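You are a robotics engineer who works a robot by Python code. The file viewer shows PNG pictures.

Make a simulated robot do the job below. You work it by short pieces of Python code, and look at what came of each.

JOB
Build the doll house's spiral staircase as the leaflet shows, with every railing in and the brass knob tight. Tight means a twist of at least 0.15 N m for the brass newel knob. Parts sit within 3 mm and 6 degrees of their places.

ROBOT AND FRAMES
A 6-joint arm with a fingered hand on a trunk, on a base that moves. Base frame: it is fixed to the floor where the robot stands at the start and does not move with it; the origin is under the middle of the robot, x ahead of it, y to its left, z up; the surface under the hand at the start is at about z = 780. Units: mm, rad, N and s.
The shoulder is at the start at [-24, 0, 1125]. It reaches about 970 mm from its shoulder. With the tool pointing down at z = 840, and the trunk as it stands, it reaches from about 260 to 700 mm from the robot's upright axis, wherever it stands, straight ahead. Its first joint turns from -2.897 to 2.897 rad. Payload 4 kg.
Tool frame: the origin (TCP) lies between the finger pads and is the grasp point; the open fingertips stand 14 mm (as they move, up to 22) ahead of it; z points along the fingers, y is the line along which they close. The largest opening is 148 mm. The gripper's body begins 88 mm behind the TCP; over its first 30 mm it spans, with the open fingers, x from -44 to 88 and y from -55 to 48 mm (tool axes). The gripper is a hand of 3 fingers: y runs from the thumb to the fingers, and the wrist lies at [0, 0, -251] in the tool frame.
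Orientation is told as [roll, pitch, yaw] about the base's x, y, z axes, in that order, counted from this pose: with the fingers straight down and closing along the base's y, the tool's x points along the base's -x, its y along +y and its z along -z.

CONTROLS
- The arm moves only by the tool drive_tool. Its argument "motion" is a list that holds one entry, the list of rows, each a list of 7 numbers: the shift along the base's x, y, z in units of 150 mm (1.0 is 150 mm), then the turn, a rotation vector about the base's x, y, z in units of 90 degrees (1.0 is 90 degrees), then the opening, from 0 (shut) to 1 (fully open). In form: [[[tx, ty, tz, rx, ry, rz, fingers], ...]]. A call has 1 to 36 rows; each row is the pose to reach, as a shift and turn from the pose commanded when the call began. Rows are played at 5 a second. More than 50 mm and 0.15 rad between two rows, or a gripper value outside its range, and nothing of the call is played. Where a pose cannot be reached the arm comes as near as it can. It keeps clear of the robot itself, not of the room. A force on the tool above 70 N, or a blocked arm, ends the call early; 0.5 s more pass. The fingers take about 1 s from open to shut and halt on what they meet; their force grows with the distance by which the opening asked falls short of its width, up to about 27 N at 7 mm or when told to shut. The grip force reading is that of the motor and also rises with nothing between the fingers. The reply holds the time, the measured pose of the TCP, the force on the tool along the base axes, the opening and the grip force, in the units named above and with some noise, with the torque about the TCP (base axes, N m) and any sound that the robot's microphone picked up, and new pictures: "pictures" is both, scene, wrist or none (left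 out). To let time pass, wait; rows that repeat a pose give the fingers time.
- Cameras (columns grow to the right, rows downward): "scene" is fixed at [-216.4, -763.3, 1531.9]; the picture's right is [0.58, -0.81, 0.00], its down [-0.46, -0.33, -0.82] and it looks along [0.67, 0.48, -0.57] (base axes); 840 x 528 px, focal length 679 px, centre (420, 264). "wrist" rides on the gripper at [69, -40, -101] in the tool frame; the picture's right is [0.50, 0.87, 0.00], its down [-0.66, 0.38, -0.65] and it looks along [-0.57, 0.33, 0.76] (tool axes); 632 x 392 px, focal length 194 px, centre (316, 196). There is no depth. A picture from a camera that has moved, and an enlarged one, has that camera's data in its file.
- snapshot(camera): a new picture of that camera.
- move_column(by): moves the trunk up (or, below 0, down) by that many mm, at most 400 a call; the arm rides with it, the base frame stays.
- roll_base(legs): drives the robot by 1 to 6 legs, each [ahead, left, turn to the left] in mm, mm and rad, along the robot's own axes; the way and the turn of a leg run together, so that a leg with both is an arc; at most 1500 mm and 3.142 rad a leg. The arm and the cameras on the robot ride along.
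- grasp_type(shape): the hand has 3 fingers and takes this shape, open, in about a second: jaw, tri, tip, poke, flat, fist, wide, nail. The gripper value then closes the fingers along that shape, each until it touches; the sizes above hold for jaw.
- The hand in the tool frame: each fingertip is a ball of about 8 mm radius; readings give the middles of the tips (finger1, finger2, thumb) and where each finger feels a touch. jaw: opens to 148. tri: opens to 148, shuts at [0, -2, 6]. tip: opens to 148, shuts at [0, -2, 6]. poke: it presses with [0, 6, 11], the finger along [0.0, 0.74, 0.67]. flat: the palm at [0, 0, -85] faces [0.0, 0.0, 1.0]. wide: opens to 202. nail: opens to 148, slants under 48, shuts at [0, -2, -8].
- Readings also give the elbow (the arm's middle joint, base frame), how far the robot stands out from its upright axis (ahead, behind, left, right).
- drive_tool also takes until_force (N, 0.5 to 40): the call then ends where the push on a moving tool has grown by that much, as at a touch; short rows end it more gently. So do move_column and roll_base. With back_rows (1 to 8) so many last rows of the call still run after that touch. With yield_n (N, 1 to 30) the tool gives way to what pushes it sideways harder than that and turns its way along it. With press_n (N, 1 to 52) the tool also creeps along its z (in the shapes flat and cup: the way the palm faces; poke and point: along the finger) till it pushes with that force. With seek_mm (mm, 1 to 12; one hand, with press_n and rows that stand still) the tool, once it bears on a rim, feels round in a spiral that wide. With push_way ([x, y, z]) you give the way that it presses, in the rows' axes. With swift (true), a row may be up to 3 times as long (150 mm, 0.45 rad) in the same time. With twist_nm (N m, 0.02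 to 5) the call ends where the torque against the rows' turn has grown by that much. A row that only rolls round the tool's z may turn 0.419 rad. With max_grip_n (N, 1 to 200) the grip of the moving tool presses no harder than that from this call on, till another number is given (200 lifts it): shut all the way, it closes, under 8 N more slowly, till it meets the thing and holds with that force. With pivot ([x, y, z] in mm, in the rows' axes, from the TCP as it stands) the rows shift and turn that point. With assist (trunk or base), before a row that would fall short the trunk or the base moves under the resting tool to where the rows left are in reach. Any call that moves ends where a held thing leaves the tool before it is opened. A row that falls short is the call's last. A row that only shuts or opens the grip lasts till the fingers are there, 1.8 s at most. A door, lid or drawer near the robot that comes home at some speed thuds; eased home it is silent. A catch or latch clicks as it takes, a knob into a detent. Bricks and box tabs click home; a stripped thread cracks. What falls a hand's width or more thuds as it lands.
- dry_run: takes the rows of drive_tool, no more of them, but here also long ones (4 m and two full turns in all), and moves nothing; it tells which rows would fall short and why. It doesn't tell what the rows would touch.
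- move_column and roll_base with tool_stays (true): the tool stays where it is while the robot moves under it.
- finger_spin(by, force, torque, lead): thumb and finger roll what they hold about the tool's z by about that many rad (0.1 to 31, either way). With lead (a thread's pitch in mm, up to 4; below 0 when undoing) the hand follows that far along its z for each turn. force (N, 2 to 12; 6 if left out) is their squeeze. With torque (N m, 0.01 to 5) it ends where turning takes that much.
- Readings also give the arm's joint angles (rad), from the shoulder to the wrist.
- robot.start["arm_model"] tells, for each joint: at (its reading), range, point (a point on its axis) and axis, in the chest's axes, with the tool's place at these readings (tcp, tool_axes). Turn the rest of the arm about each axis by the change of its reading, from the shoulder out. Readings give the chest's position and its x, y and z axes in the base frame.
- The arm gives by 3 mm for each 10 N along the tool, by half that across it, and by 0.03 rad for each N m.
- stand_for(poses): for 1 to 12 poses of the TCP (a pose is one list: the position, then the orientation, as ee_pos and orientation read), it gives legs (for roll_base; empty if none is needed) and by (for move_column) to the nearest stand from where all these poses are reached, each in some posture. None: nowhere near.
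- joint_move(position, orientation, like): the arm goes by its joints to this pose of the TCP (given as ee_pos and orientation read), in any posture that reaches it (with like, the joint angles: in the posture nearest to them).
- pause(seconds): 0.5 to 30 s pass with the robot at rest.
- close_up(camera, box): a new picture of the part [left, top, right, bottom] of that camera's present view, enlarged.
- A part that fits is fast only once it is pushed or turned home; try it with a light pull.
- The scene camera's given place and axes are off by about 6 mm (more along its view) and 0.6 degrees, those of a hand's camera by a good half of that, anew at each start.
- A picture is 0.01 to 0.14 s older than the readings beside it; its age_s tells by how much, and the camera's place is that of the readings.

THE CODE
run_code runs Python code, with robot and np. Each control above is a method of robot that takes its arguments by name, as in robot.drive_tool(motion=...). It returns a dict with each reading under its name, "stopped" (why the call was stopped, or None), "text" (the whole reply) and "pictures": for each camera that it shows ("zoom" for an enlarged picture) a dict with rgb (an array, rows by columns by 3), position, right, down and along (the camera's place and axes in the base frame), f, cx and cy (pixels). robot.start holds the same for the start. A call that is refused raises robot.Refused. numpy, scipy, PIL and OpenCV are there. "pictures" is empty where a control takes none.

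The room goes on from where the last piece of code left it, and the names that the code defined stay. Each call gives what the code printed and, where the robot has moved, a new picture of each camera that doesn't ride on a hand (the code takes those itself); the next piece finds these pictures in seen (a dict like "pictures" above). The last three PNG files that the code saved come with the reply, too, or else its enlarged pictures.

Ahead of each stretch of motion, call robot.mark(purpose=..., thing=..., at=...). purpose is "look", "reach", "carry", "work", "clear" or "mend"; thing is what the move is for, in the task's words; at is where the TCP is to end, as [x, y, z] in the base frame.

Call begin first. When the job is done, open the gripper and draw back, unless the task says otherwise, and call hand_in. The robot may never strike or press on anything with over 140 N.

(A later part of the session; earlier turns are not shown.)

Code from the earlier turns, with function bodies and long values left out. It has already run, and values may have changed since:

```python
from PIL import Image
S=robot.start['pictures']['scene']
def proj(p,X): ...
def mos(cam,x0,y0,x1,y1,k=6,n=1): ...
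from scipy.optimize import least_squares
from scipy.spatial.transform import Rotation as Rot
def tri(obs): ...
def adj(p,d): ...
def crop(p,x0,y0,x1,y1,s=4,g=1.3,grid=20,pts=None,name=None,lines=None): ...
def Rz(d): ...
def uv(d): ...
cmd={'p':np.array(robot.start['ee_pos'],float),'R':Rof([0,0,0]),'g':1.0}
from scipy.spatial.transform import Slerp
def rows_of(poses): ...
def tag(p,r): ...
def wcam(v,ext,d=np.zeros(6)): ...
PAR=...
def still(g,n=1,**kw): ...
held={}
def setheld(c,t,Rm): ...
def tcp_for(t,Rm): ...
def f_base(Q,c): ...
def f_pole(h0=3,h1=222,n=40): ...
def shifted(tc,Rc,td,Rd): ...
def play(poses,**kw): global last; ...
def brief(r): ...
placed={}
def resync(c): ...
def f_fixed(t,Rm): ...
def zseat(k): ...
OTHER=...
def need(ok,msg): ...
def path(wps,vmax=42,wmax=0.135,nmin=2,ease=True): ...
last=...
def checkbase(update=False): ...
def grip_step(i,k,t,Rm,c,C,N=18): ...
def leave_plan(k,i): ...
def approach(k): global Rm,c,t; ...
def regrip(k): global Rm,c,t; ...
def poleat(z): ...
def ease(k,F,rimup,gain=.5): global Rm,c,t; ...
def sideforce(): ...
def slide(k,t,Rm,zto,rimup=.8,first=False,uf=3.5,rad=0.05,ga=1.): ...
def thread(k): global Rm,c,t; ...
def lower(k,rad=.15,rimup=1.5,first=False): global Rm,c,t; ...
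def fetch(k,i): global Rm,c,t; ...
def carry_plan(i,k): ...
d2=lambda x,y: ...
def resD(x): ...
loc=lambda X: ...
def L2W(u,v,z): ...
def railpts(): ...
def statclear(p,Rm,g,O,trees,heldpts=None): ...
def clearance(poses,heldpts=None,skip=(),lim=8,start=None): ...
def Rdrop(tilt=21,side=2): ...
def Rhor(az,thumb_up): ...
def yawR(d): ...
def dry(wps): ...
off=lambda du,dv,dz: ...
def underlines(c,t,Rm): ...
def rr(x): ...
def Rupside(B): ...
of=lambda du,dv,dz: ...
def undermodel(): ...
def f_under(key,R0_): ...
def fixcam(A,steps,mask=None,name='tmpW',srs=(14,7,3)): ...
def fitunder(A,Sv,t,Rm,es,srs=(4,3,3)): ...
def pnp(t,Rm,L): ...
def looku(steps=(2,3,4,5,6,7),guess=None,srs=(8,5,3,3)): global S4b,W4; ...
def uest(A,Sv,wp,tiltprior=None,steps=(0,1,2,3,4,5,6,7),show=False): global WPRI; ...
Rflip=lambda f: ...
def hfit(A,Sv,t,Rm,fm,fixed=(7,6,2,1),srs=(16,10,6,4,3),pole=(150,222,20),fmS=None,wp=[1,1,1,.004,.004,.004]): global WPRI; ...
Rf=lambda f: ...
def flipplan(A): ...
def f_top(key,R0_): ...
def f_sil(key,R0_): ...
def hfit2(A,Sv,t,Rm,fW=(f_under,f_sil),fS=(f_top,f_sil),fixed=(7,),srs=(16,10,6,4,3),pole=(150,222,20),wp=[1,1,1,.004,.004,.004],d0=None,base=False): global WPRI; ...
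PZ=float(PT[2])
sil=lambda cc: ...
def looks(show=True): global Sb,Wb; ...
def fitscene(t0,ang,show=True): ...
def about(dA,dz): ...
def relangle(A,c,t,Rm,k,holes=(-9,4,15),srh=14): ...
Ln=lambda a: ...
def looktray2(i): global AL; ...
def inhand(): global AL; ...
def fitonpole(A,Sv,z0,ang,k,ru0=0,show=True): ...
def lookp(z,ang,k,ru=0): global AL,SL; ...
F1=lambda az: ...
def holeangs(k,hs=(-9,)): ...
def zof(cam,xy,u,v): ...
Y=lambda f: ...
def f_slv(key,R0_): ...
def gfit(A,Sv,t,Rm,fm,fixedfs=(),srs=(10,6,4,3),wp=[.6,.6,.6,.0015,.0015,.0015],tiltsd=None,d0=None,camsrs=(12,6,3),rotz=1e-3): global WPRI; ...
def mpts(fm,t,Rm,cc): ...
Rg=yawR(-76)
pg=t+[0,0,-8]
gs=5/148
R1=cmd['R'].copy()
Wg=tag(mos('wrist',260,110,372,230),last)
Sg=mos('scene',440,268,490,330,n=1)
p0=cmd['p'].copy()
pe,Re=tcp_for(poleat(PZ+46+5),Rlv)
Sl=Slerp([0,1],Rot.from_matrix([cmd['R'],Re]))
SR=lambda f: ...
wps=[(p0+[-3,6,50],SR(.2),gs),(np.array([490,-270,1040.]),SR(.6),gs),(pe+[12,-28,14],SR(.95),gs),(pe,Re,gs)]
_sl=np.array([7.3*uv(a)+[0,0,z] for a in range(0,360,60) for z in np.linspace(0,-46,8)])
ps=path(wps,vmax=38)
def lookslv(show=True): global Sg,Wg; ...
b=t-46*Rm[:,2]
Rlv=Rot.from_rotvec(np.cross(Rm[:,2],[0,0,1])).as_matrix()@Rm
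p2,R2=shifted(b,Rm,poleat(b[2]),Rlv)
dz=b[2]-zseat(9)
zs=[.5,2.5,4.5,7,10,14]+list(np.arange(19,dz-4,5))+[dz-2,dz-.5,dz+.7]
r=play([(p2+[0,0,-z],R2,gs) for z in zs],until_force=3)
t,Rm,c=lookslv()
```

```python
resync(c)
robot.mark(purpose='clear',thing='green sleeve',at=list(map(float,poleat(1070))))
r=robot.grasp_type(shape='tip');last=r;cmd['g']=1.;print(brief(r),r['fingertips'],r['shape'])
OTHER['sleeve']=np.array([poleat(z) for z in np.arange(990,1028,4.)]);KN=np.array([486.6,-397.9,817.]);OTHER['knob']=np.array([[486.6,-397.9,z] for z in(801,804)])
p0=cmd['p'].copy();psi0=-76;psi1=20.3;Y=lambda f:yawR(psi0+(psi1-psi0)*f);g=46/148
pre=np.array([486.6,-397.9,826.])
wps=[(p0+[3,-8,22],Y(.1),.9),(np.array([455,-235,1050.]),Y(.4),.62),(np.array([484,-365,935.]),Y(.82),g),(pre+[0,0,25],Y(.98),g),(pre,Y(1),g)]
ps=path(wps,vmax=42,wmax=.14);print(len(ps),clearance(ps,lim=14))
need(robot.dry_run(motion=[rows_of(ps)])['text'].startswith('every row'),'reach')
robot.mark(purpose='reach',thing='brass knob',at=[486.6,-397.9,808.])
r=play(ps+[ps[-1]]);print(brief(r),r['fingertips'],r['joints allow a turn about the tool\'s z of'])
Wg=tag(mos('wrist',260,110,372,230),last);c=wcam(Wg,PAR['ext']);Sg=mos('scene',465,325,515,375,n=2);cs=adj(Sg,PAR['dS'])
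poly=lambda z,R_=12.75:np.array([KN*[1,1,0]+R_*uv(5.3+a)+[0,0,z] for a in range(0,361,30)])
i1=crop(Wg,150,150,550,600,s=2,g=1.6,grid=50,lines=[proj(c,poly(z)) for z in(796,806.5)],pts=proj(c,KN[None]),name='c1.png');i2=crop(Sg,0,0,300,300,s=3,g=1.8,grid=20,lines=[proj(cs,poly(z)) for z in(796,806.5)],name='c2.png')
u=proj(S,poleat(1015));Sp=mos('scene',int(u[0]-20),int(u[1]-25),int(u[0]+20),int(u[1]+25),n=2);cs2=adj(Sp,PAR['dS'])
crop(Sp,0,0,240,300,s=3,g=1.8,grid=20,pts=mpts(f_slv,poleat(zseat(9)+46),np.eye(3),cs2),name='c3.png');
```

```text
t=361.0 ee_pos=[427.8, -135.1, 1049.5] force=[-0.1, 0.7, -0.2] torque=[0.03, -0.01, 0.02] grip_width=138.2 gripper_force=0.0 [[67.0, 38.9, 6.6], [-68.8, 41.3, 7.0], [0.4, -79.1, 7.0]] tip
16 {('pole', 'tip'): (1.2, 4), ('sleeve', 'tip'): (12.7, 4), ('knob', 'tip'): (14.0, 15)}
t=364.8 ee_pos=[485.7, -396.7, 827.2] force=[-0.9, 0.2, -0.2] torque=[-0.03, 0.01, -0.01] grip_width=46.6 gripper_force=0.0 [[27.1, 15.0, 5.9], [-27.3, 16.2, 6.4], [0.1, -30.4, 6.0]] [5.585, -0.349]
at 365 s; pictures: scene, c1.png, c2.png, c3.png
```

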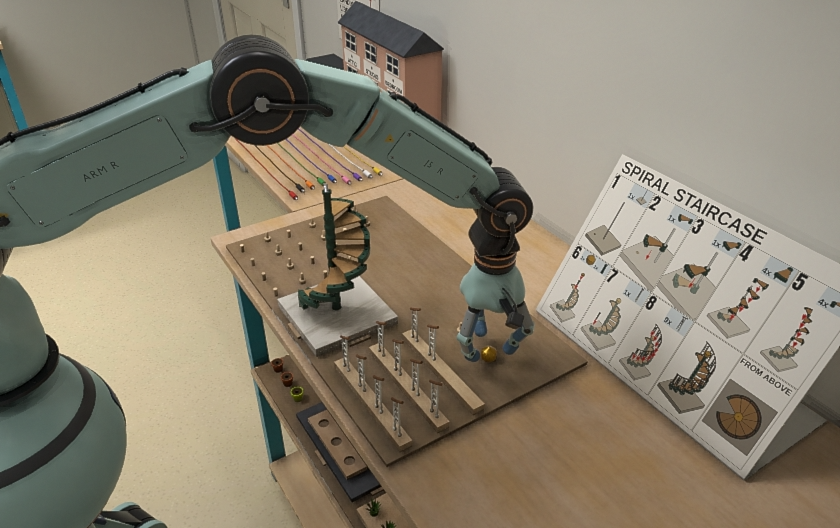

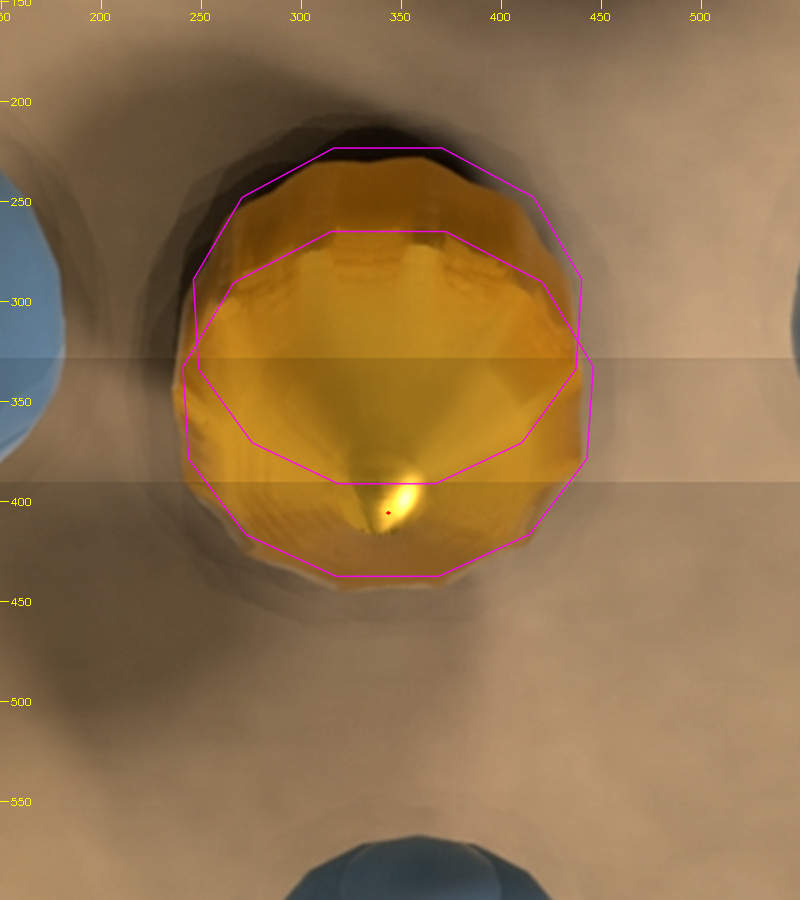

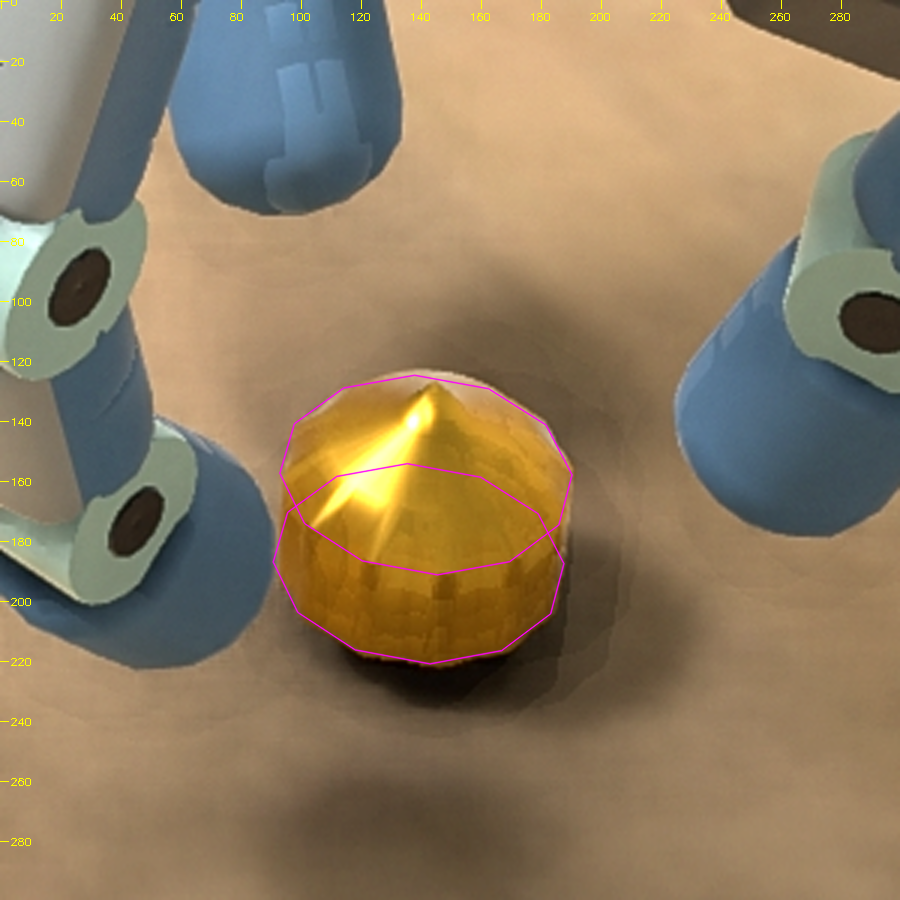

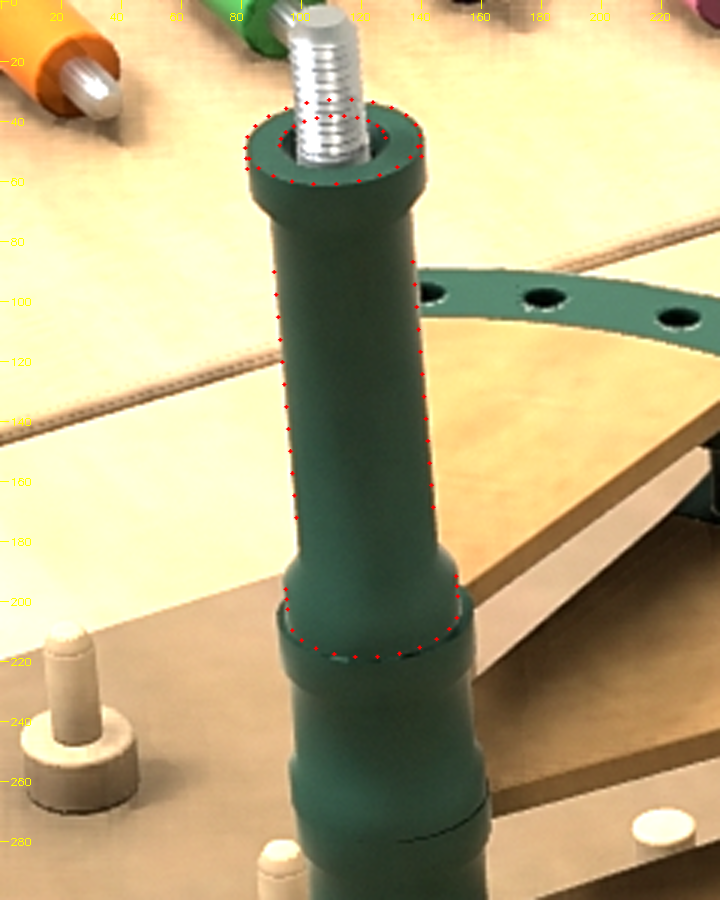

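```python
def f_knob(key,R0_):
    """origin: centre of the knob's bottom face; x through a corner"""
    def f(Q,c):
        x=Q[key];Rm=Rot.from_rotvec(x[3:]).as_matrix()@R0_;t=x[:3];ax=Rm[:,2];X=[];N=[];T=[]
        cl=Rm.T@(c['position']-t);az=np.degrees(np.arctan2(cl[1],cl[0]))
        for a_ in np.arange(15,360,30):
            near=np.cos(np.radians(a_-KAZ[0]))>0
            for s in(-2.4,-1.2,0,1.2,2.4):
                X.append(t+Rm@(12.25*uv(a_)+s*uv(a_+90)+[0,0,0 if near else KH[0]]));N.append(Rm@uv(a_));T.append(Rm@uv(a_+90))
        return np.array(X),np.array(N),np.array(T),np.full(len(X),-1)
    return f
KH=[10.6];KAZ=[218-5.3]
t,Rm,c,cs=gfit(Wg,Sg,np.array([486.6,-397.9,796.]),Rz(5.3),f_knob,srs=(10,8,5,3),tiltsd=.003,rotz=.05);print(t,np.degrees(Rm[:2,2]),np.degrees(np.arctan2(Rm[1,0],Rm[0,0])),c['tp']-t)
resync(c);p0=cmd['p'].copy();Rg=yawR(20.3);pg=t+[0,0,5+6];del OTHER['knob']
ps=[(p0+(pg-p0)*np.array(f),Rg,g_/148) for f,g_ in(((.6,.6,.2),44),((1,1,.6),41),((1,1,.9),38),((1,1,1),37),((1,1,1),37))]
r=play(ps);print(brief(r),r.get('touch'))
r=still(0,1,max_grip_n=12);print(brief(r),r['fingertips'],r.get('touch'))
Wg=tag(mos('wrist',260,110,372,230),last);Sg=mos('scene',465,325,515,375,n=1)
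t,Rm,c,cs=gfit(Wg,Sg,t,Rm,f_knob,srs=(14,8,5,3),tiltsd=.02,rotz=.05);print(t,np.degrees(Rm[:2,2]),c['tp']-t);setheld(c,t,Rm)
crop(Wg,100,150,600,650,s=2,g=1.6,grid=50,pts=mpts(f_knob,t,Rm,c),name='c1.png');crop(Sg,0,0,300,300,s=3,g=1.8,grid=20,pts=mpts(f_knob,t,Rm,cs),name='c2.png');
```

```text
tmpW f_knob 46/57 rms 0.72;  tmpS f_knob 48/54 rms 0.64;
[ 486.54857753 -398.27273073  795.84497425] [-0.01334946 -0.01506131] 8.412797600196152 [-1.58232774  1.20543815 30.6212232 ]
t=366.3 ee_pos=[487.0, -399.0, 806.6] force=[0.6, 0.2, 0.0] torque=[0.0, 0.01, 0.0] grip_width=36.9 gripper_force=0.0 None
t=367.4 ee_pos=[487.0, -399.0, 806.4] force=[0.2, -0.3, -0.2] mean force=[-0.05, -0.39, 0.07] torque=[0.02, -0.01, -0.02] grip_width=20.0 gripper_force=10.5 [[16.5, 8.2, 6.2], [-15.6, 9.8, 6.0], [0.1, -16.7, 6.7]] [[10.7, 7.2, 6.9], [-10.8, 6.7, 4.5], [-1.2, -11.2, 6.3]]
  tmpW f_knob 42/44 rms 0.56;  tmpS f_knob 43/48 rms 0.75;
[ 486.10183045 -397.28643745  796.70044179] [-1.8989188  -1.05600581] [ 0.68702239 -1.05655668 10.06812011]
at 367 s; pictures: scene, c1.png, c2.png
```

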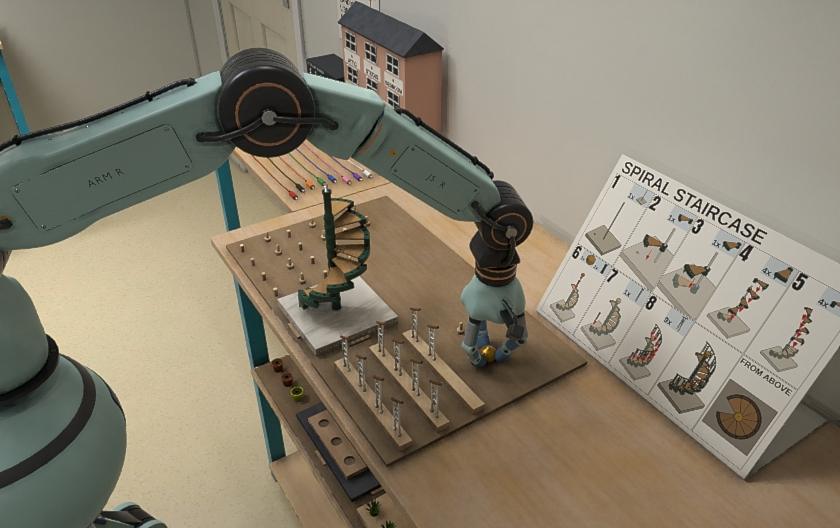

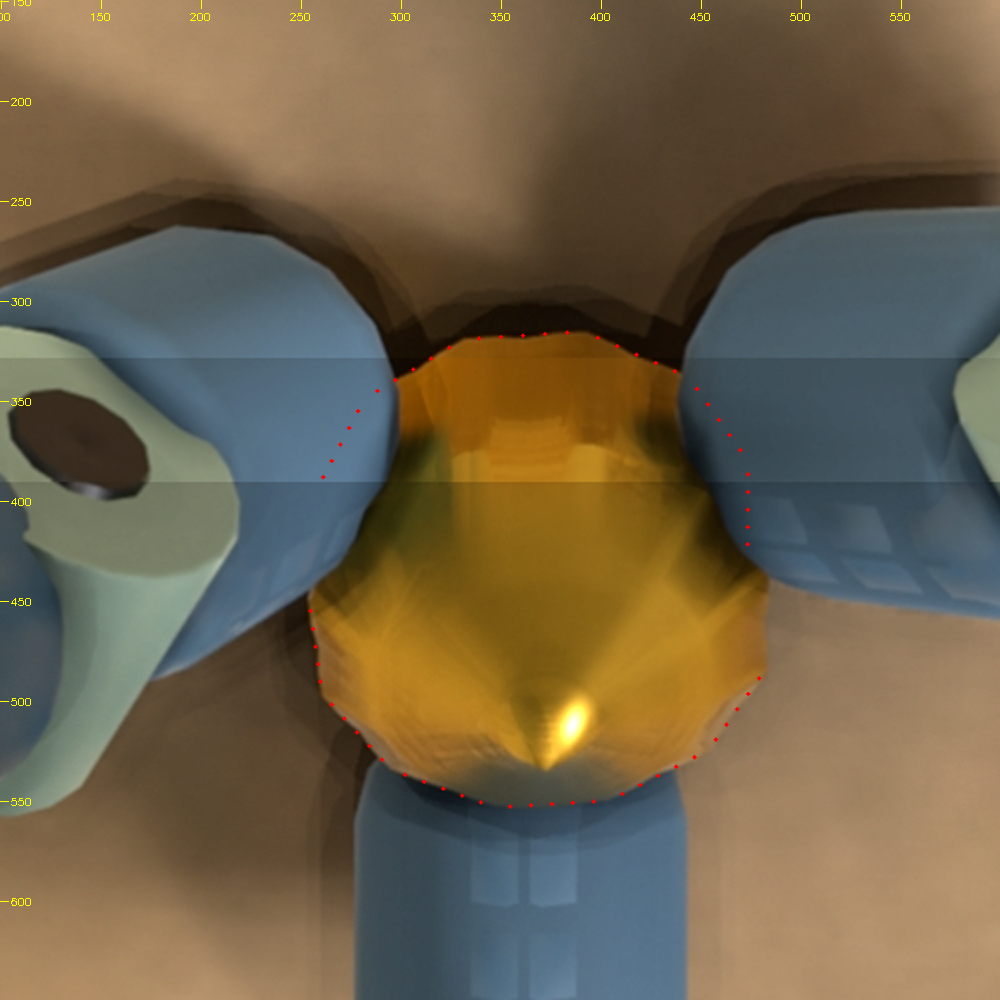

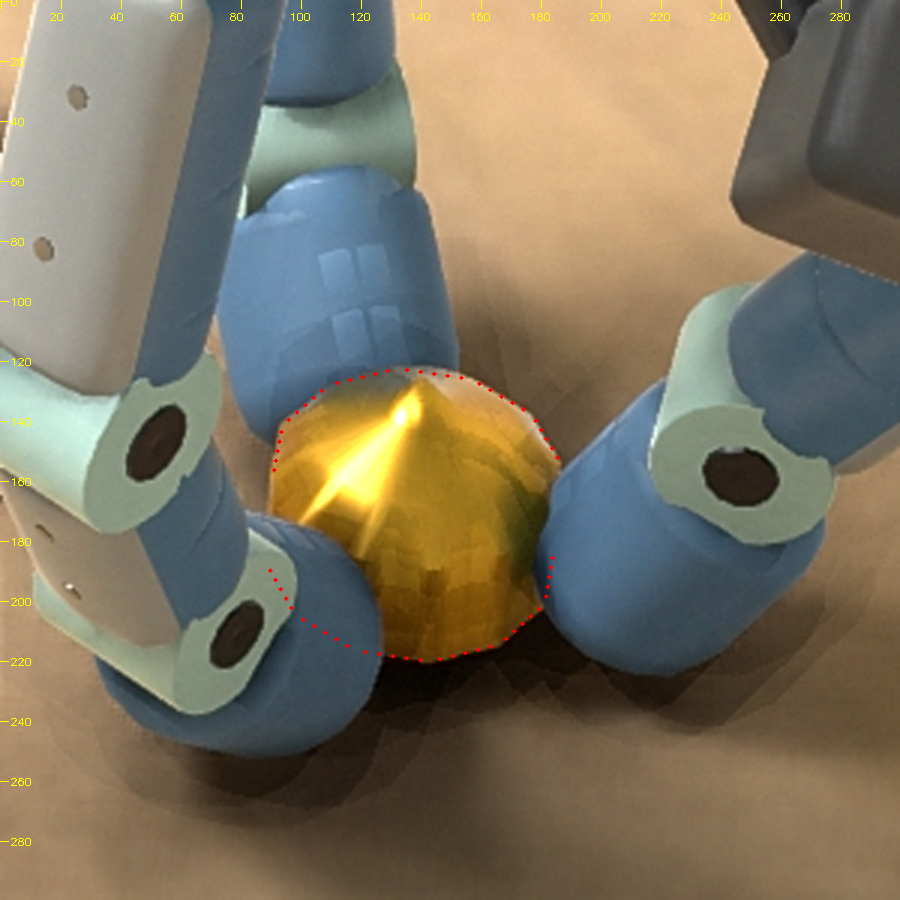

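```python
resync(c);held['g']=20/148
p0=cmd['p'].copy();R1=cmd['R'].copy()
robot.mark(purpose='carry',thing='brass knob',at=list(map(float,poleat(PZ+10))))
r=play([(p0+[0,0,z],R1,0) for z in(1.5,4,8,14,21)]);print(brief(r),r['fingertips'],r.get('touch'))
Wg=tag(mos('wrist',260,110,372,230),last);Sg=mos('scene',465,317,515,367,n=1)
t,Rm,c,cs=gfit(Wg,Sg,None,None,f_knob,srs=(14,8,5,3),tiltsd=.02,rotz=.05);print(t,np.degrees(Rm[:2,2]),c['tp']-t);setheld(c,t,Rm)
crop(Wg,100,100,600,650,s=2,g=1.6,grid=50,pts=mpts(f_knob,t,Rm,c),name='c1.png')
need(not r['stopped'] and np.degrees(np.linalg.norm(Rm[:2,2]))<6 and 8<(c['tp']-t)[2]<12,'hold')
resync(c);p0=cmd['p'].copy()
Re=yawR(25);pe=poleat(PZ+4.5)-Re@held['t'];Sl=Slerp([0,1],Rot.from_matrix([cmd['R'],Re]));SR=lambda f:Sl(f).as_matrix()
wps=[(p0+[0,2,50],SR(.2),0),(np.array([480,-350,1000.]),SR(.5),0),(pe+[12,-45,18],SR(.9),0),(pe,Re,0)]
_kn=np.array([12.7*uv(a)+[0,0,z] for a in range(0,360,30) for z in(0,10)]+[[0,0,0]])
ps=path(wps,vmax=38);cl=clearance(ps,_kn,lim=14);print(len(ps),cl);need(all(v[0]>1 for v in cl.values()),'clearance')
r=play(ps+[ps[-1]]*2);print(brief(r),r['fingertips'])
def lookknob():
    global Wg,Sg
    Wg=tag(mos('wrist',220,0,440,230),last);u=proj(S,cmd['p']-[0,0,12]);Sg=mos('scene',int(u[0]-25),int(u[1]-25),int(u[0]+25),int(u[1]+25),n=2)
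    c=wcam(Wg,PAR['ext']);Rk=c['tR']@held['R'];KAZ[0]=(np.degrees(np.arctan2(*(c['position']-c['tp'])[[1,0]]))-np.degrees(np.arctan2(Rk[1,0],Rk[0,0])))%360
    ts=poleat(zseat(9)+46);fs=lambda Q,c_:f_slv('x',np.eye(3))({'x':np.r_[ts,0,0,0]},c_)
    t,Rm,c,cs=gfit(Wg,Sg,None,None,f_knob,fixedfs=[f_base,fs]+[f_fixed(*placed[j]) for j in(2,3,4,5,6,9)],srs=(14,8,5,3,3),tiltsd=.02,rotz=.05);setheld(c,t,Rm)
    print('bottom-pole',(t-poleat(t[2]))[:2].round(2),'z-tip',round(t[2]-PZ,2),'gap',round(t[2]-zseat(9)-46,2),'tilt',np.degrees(Rm[:2,2]).round(2),'inhand',held['t'].round(2))
    i1=crop(Wg,400,650,800,1300,s=1,g=1.6,grid=0,pts=mpts(f_knob,t,Rm,c),lines=[proj(c,np.array([poleat(990),poleat(PZ)]))]);i2=crop(Sg,0,0,300,300,s=2,g=1.8,grid=0,pts=mpts(f_knob,t,Rm,cs))
    im=np.zeros((650,1000,3),np.uint8);im[:,:400]=i1;im[:600,400:]=i2;Image.fromarray(im).save('c2.png');return t,Rm,c
t,Rm,c=lookknob()
```

```text
t=368.9 ee_pos=[487.1, -397.8, 827.4] force=[0.2, 0.4, 0.0] torque=[0.0, 0.04, -0.02] grip_width=21.1 gripper_force=12.7 [[15.9, 10.0, 5.0], [-14.7, 8.6, 5.0], [0.1, -16.7, 6.7]] [[11.1, 6.5, 4.9], [-11.4, 6.7, 5.1], [-1.1, -10.9, 6.1]]
  tmpW f_knob 36/40 rms 0.55;  tmpS f_knob 36/46 rms 0.67;
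[ 486.74292568 -396.61220618  817.53909509] [-2.57197389 -2.30456678] [ 0.41269233 -1.29427335  9.96788987]
14 {('pole', 'tip'): (8.6, 12), ('pole', 'held'): (2.9, 13)}
t=372.3 ee_pos=[429.7, -135.2, 1060.9] force=[0.2, 0.1, 8.5] mean force=[-0.07, -0.32, 4.06] torque=[0.03, 0.01, -0.02] grip_width=19.5 gripper_force=12.0 [[12.1, 4.9, 3.0], [-14.8, 10.4, 5.8], [0.4, -14.0, 4.6]]
  tmpW f_base 68/68 rms 0.36;  tmpW lookknob 23/38 rms 0.82;  tmpW f_fixed 31/45 rms 0.58;  tmpW f_fixed 23/32 rms 0.34;  tmpW f_fixed 41/54 rms 0.44;  tmpW f_fixed 37/49 rms 0.50;  tmpW f_fixed 40/50 rms 0.51;  tmpW f_fixed 23/26 rms 0.61;  tmpW f_knob 7/10 rms 0.42;  tmpS f_knob 22/27 rms 0.79;
bottom-pole [ 1.15 -3.29] z-tip 7.89 gap 19.8 tilt [-1.82 -2.17] inhand [ 1.27 -0.19  7.23]
at 372 s; pictures: scene, c1.png, c2.png
```

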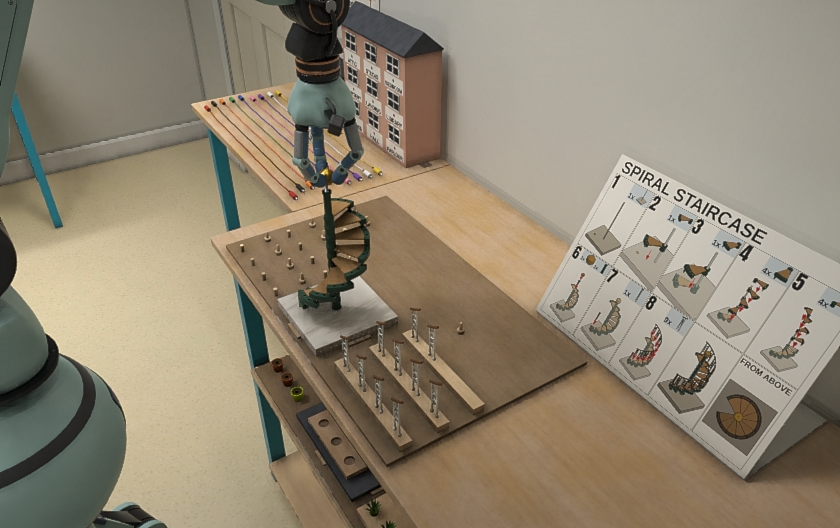

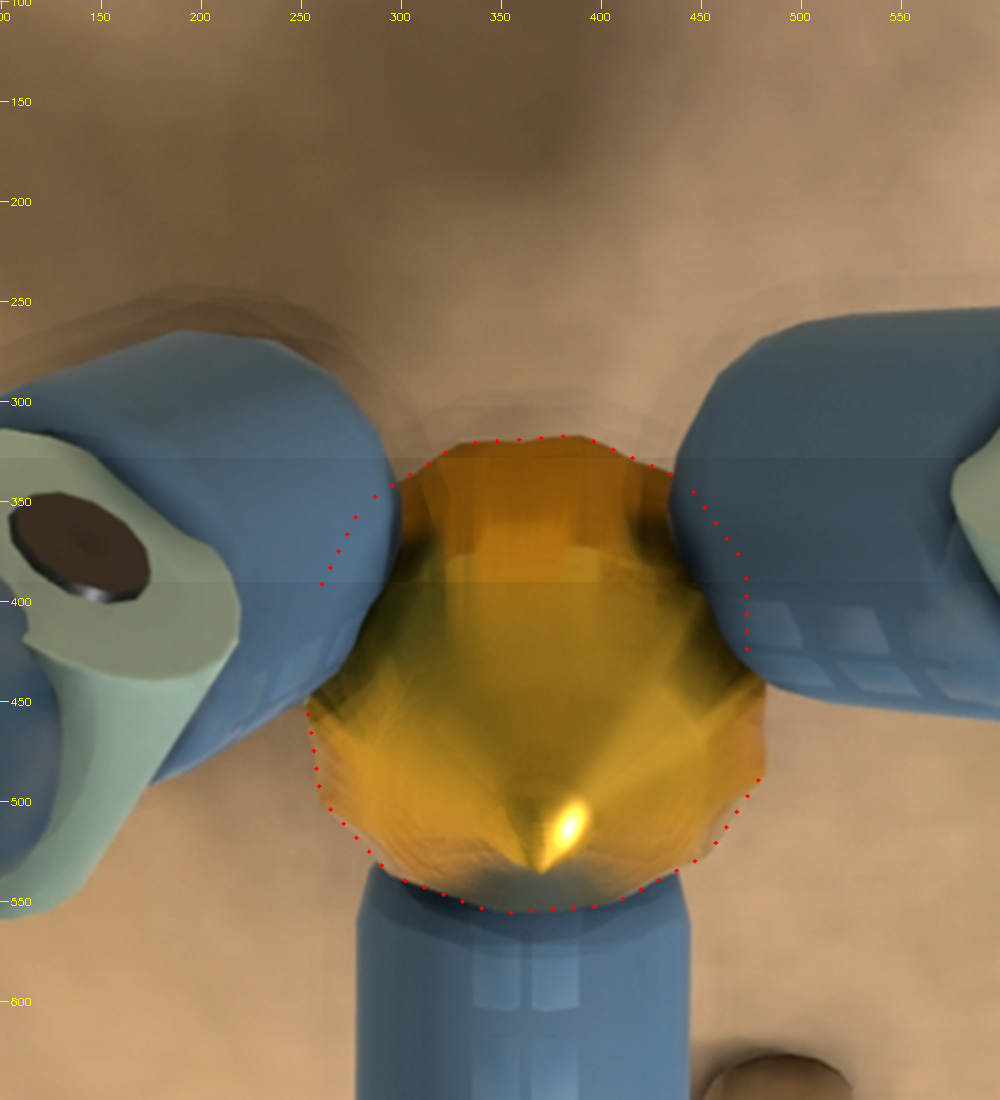

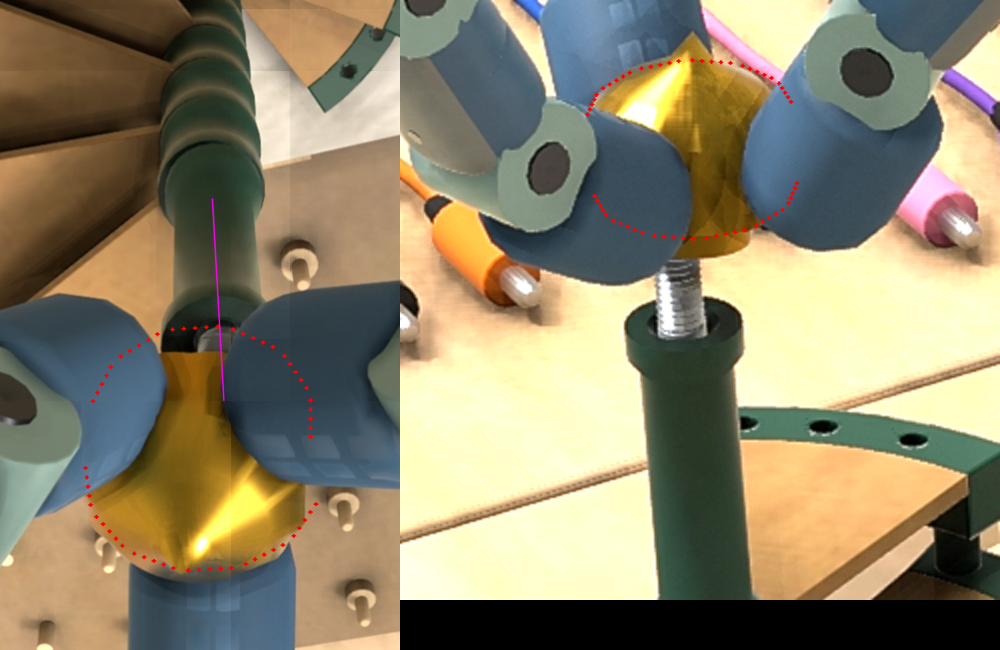

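```python
print(last['text'].split('joint angles')[0])
cs=adj(Sg,PAR['dS'])
crop(Sg,30,0,280,230,s=5,g=2,grid=20,lines=[proj(cs,np.array([poleat(1000),poleat(PZ)]))],name='c1.png')
crop(Wg,430,900,770,1280,s=3,g=1.8,grid=50,lines=[proj(c,np.array([poleat(990),poleat(PZ)]))],name='c2.png')
Lf=mos('scene',575,246,615,276,n=3);crop(Lf,0,0,240,180,s=4,g=1.2,grid=0,name='c3.png');
```

```text
t: 372.3
ee_pos: [429.7, -135.2, 1060.9]
orientation: [0.001, 0.004, 0.44]
force: [0.2, 0.1, 8.5]
mean force: [-0.07, -0.32, 4.06]
torque: [0.03, 0.01, -0.02]
grip_width: 19.5
gripper_force: 12.0
shape: tip
fingertips: [[12.1, 4.9, 3.0], [-14.8, 10.4, 5.8], [0.4, -14.0, 4.6]]
at 372 s; pictures: c1.png, c2.png, c3.png
```

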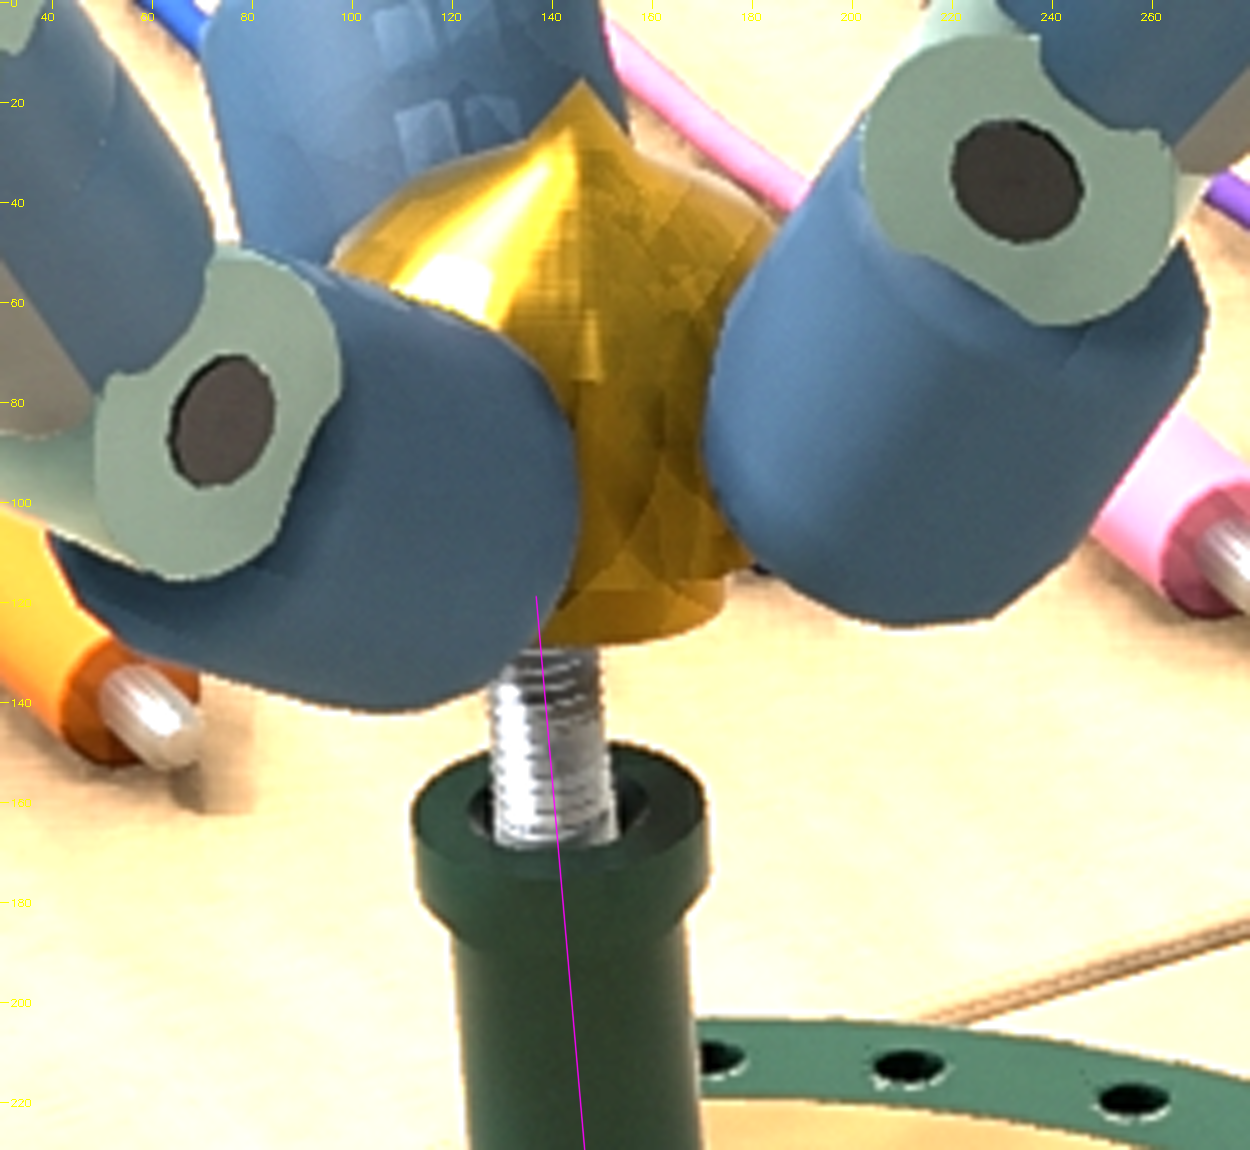

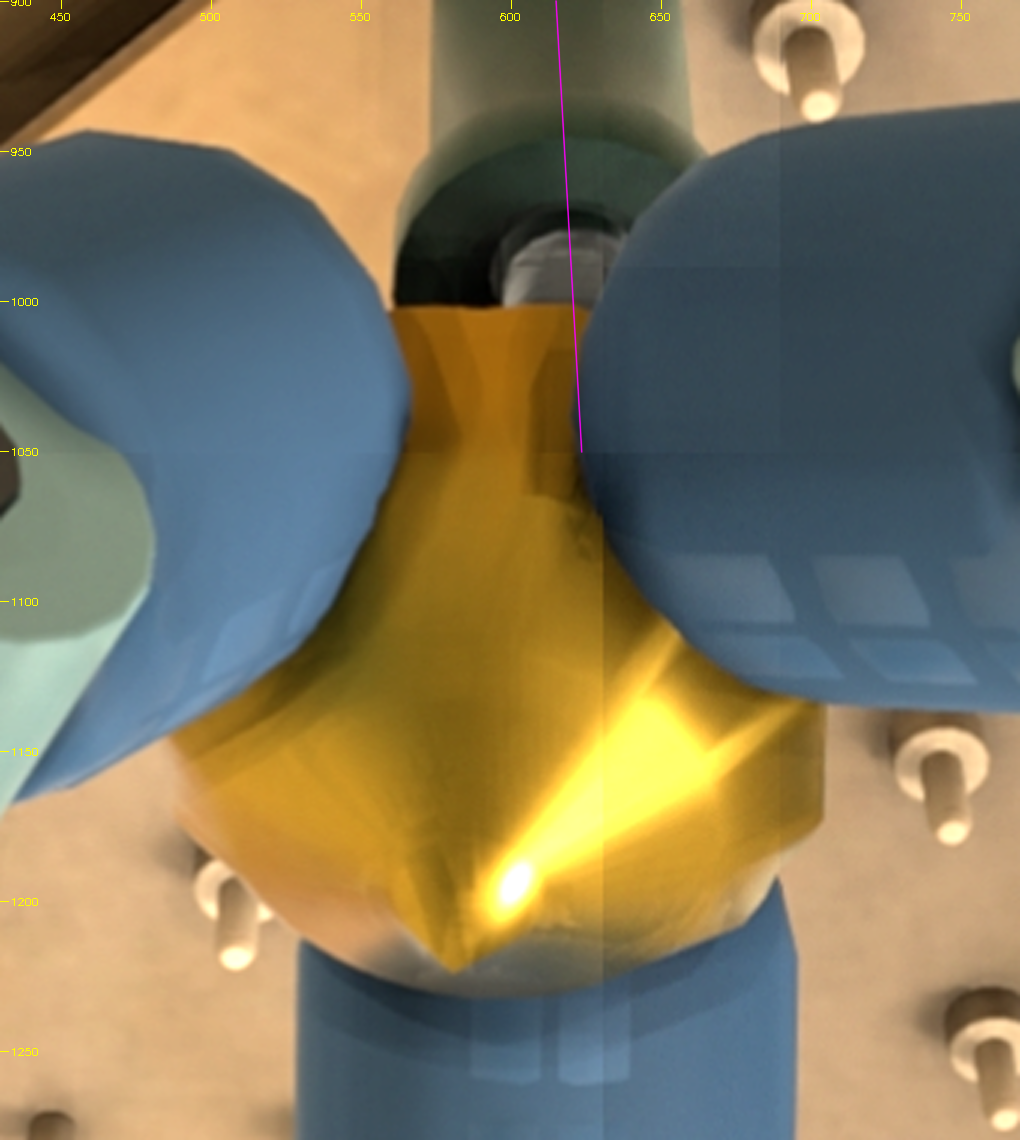

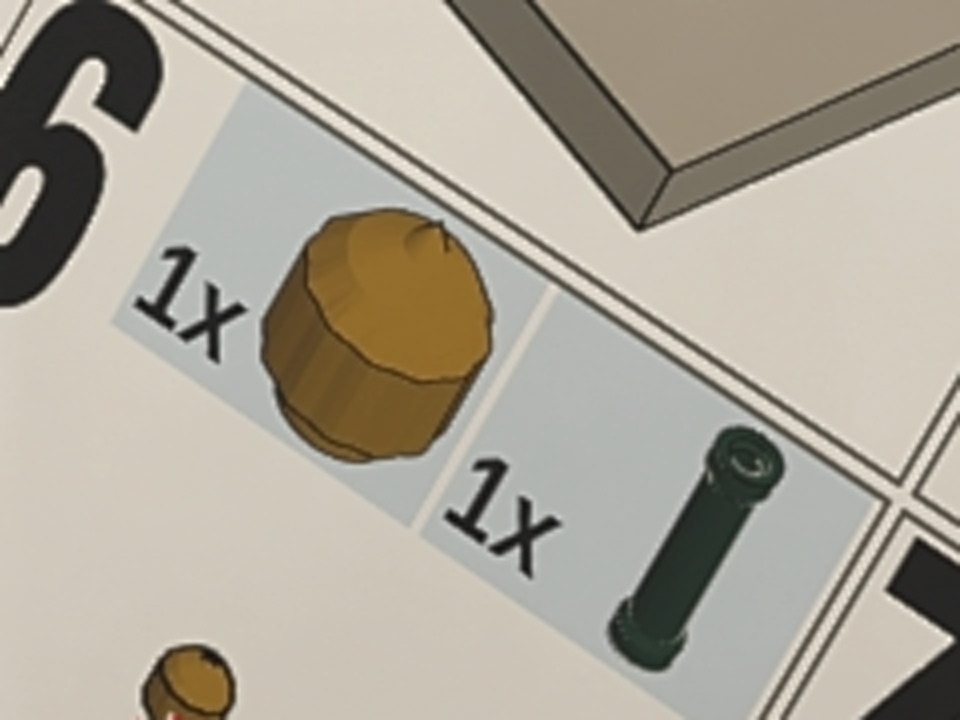

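```python
sn=robot.snapshot(camera='wrist');print(sn['text'][:700])
AP,e=tri([(cs,(146,15.5)),(c,(581.5,1223))]);print('apex',AP-poleat(PZ),e)
print('tcp',c['tp']-poleat(PZ))
# collar outline in the scene picture and flats' lower edge in the wrist picture
ptsS=np.array([[140,128.2],[148,128.5],[156,127.8],[163,126.5],[169,124.3],[173,121.5]])
for Rc_ in(8,9,10):
  for H in(27,28.2):
    def rs(x):
        b=np.array(x[:3]);ax=(AP-b);L=np.linalg.norm(ax);ax/=L;e1_=np.cross(ax,[1,0,0]);e1_/=np.linalg.norm(e1_);e2_=np.cross(ax,e1_)
        a=np.radians(np.arange(0,360,1));C_=proj(cs,b+Rc_*(np.outer(np.cos(a),e1_)+np.outer(np.sin(a),e2_)));lo=C_[C_[:,1]>proj(cs,b)[1]-4]
        return np.r_[[np.linalg.norm(lo-p,axis=1).min() for p in ptsS],C_[:,0].max()-174.6,(L-H)*3]
    f=least_squares(rs,poleat(PZ)+[1,-1,0],diff_step=1e-4);b=f.x;print(Rc_,H,(b-poleat(PZ)).round(2),np.degrees((AP-b)[:2]/H).round(1),np.abs(f.fun).max().round(2))
```

```text
taken
apex [ 6.52023168  0.30543963 25.85810351] [array([-0.4, -0.2]), array([-0.9, -0.5])]
tcp [ 2.2528353  -2.56825272 15.11304159]
8 27 [ 3.53  1.29 -0.92] [ 6.4 -2.1] 0.42
8 28.2 [ 6.19  3.57 -1.97] [ 0.7 -6.6] 1.17
9 27 [ 2.96  2.09 -0.43] [ 7.6 -3.8] 1.23
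9 28.2 [ 6.37  4.86 -1.64] [ 0.3 -9.2] 1.49
10 27 [ 3.44  3.64 -0.18] [ 6.5 -7.1] 1.71
10 28.2 [ 6.82  6.37 -1.31] [ -0.6 -12.3] 1.95
at 372 s; pictures: none, as the robot has not moved
```

```python
resync(c);p0=cmd['p'].copy();R1=cmd['R'].copy()
robot.mark(purpose='mend',thing='brass knob',at=list(map(float,p0+[0,0,5])))
r=play([(p0+[0,0,z],R1,0) for z in(1.5,3.5,5.5,7,7)]);print(brief(r),r['fingertips'],r.get('touch'))
held['t']=np.array([1.27,-.19,7.2]);t,Rm,c=lookknob();cs=adj(Sg,PAR['dS'])
crop(Sg,30,0,280,230,s=5,g=2,grid=20,lines=[proj(cs,np.array([poleat(1000),poleat(PZ)]))],name='c1.png')
crop(Wg,430,900,770,1280,s=3,g=1.8,grid=50,lines=[proj(c,np.array([poleat(990),poleat(PZ)]))],name='c2.png');print(c['tp']-poleat(PZ))
```

```text
t=373.3 ee_pos=[429.5, -134.8, 1066.3] force=[0.3, 0.2, 0.5] torque=[0.0, 0.01, 0.0] grip_width=18.9 gripper_force=11.8 [[11.8, 4.5, 2.8], [-13.5, 11.4, 5.1], [-0.1, -12.8, 4.5]] [[8.9, 4.3, 6.0], [-12.5, 9.2, 5.1], [0.0, -9.9, 4.1]]
  tmpW f_base 67/67 rms 0.37;  tmpW lookknob 27/46 rms 0.92;  tmpW f_fixed 35/48 rms 0.68;  tmpW f_fixed 24/31 rms 0.45;  tmpW f_fixed 43/52 rms 0.58;  tmpW f_fixed 43/55 rms 0.67;  tmpW f_fixed 40/52 rms 0.59;  tmpW f_fixed 25/28 rms 0.53;  tmpW f_knob 18/21 rms 0.75;  tmpS f_knob 20/24 rms 0.82;
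bottom-pole [2.98 0.24] z-tip 12.35 gap 24.26 tilt [-1.76 -2.69] inhand [-2.23  1.88  8.97]
[ 1.79714555 -2.40022949 21.32795614]
at 373 s; pictures: scene, c1.png, c2.png
```

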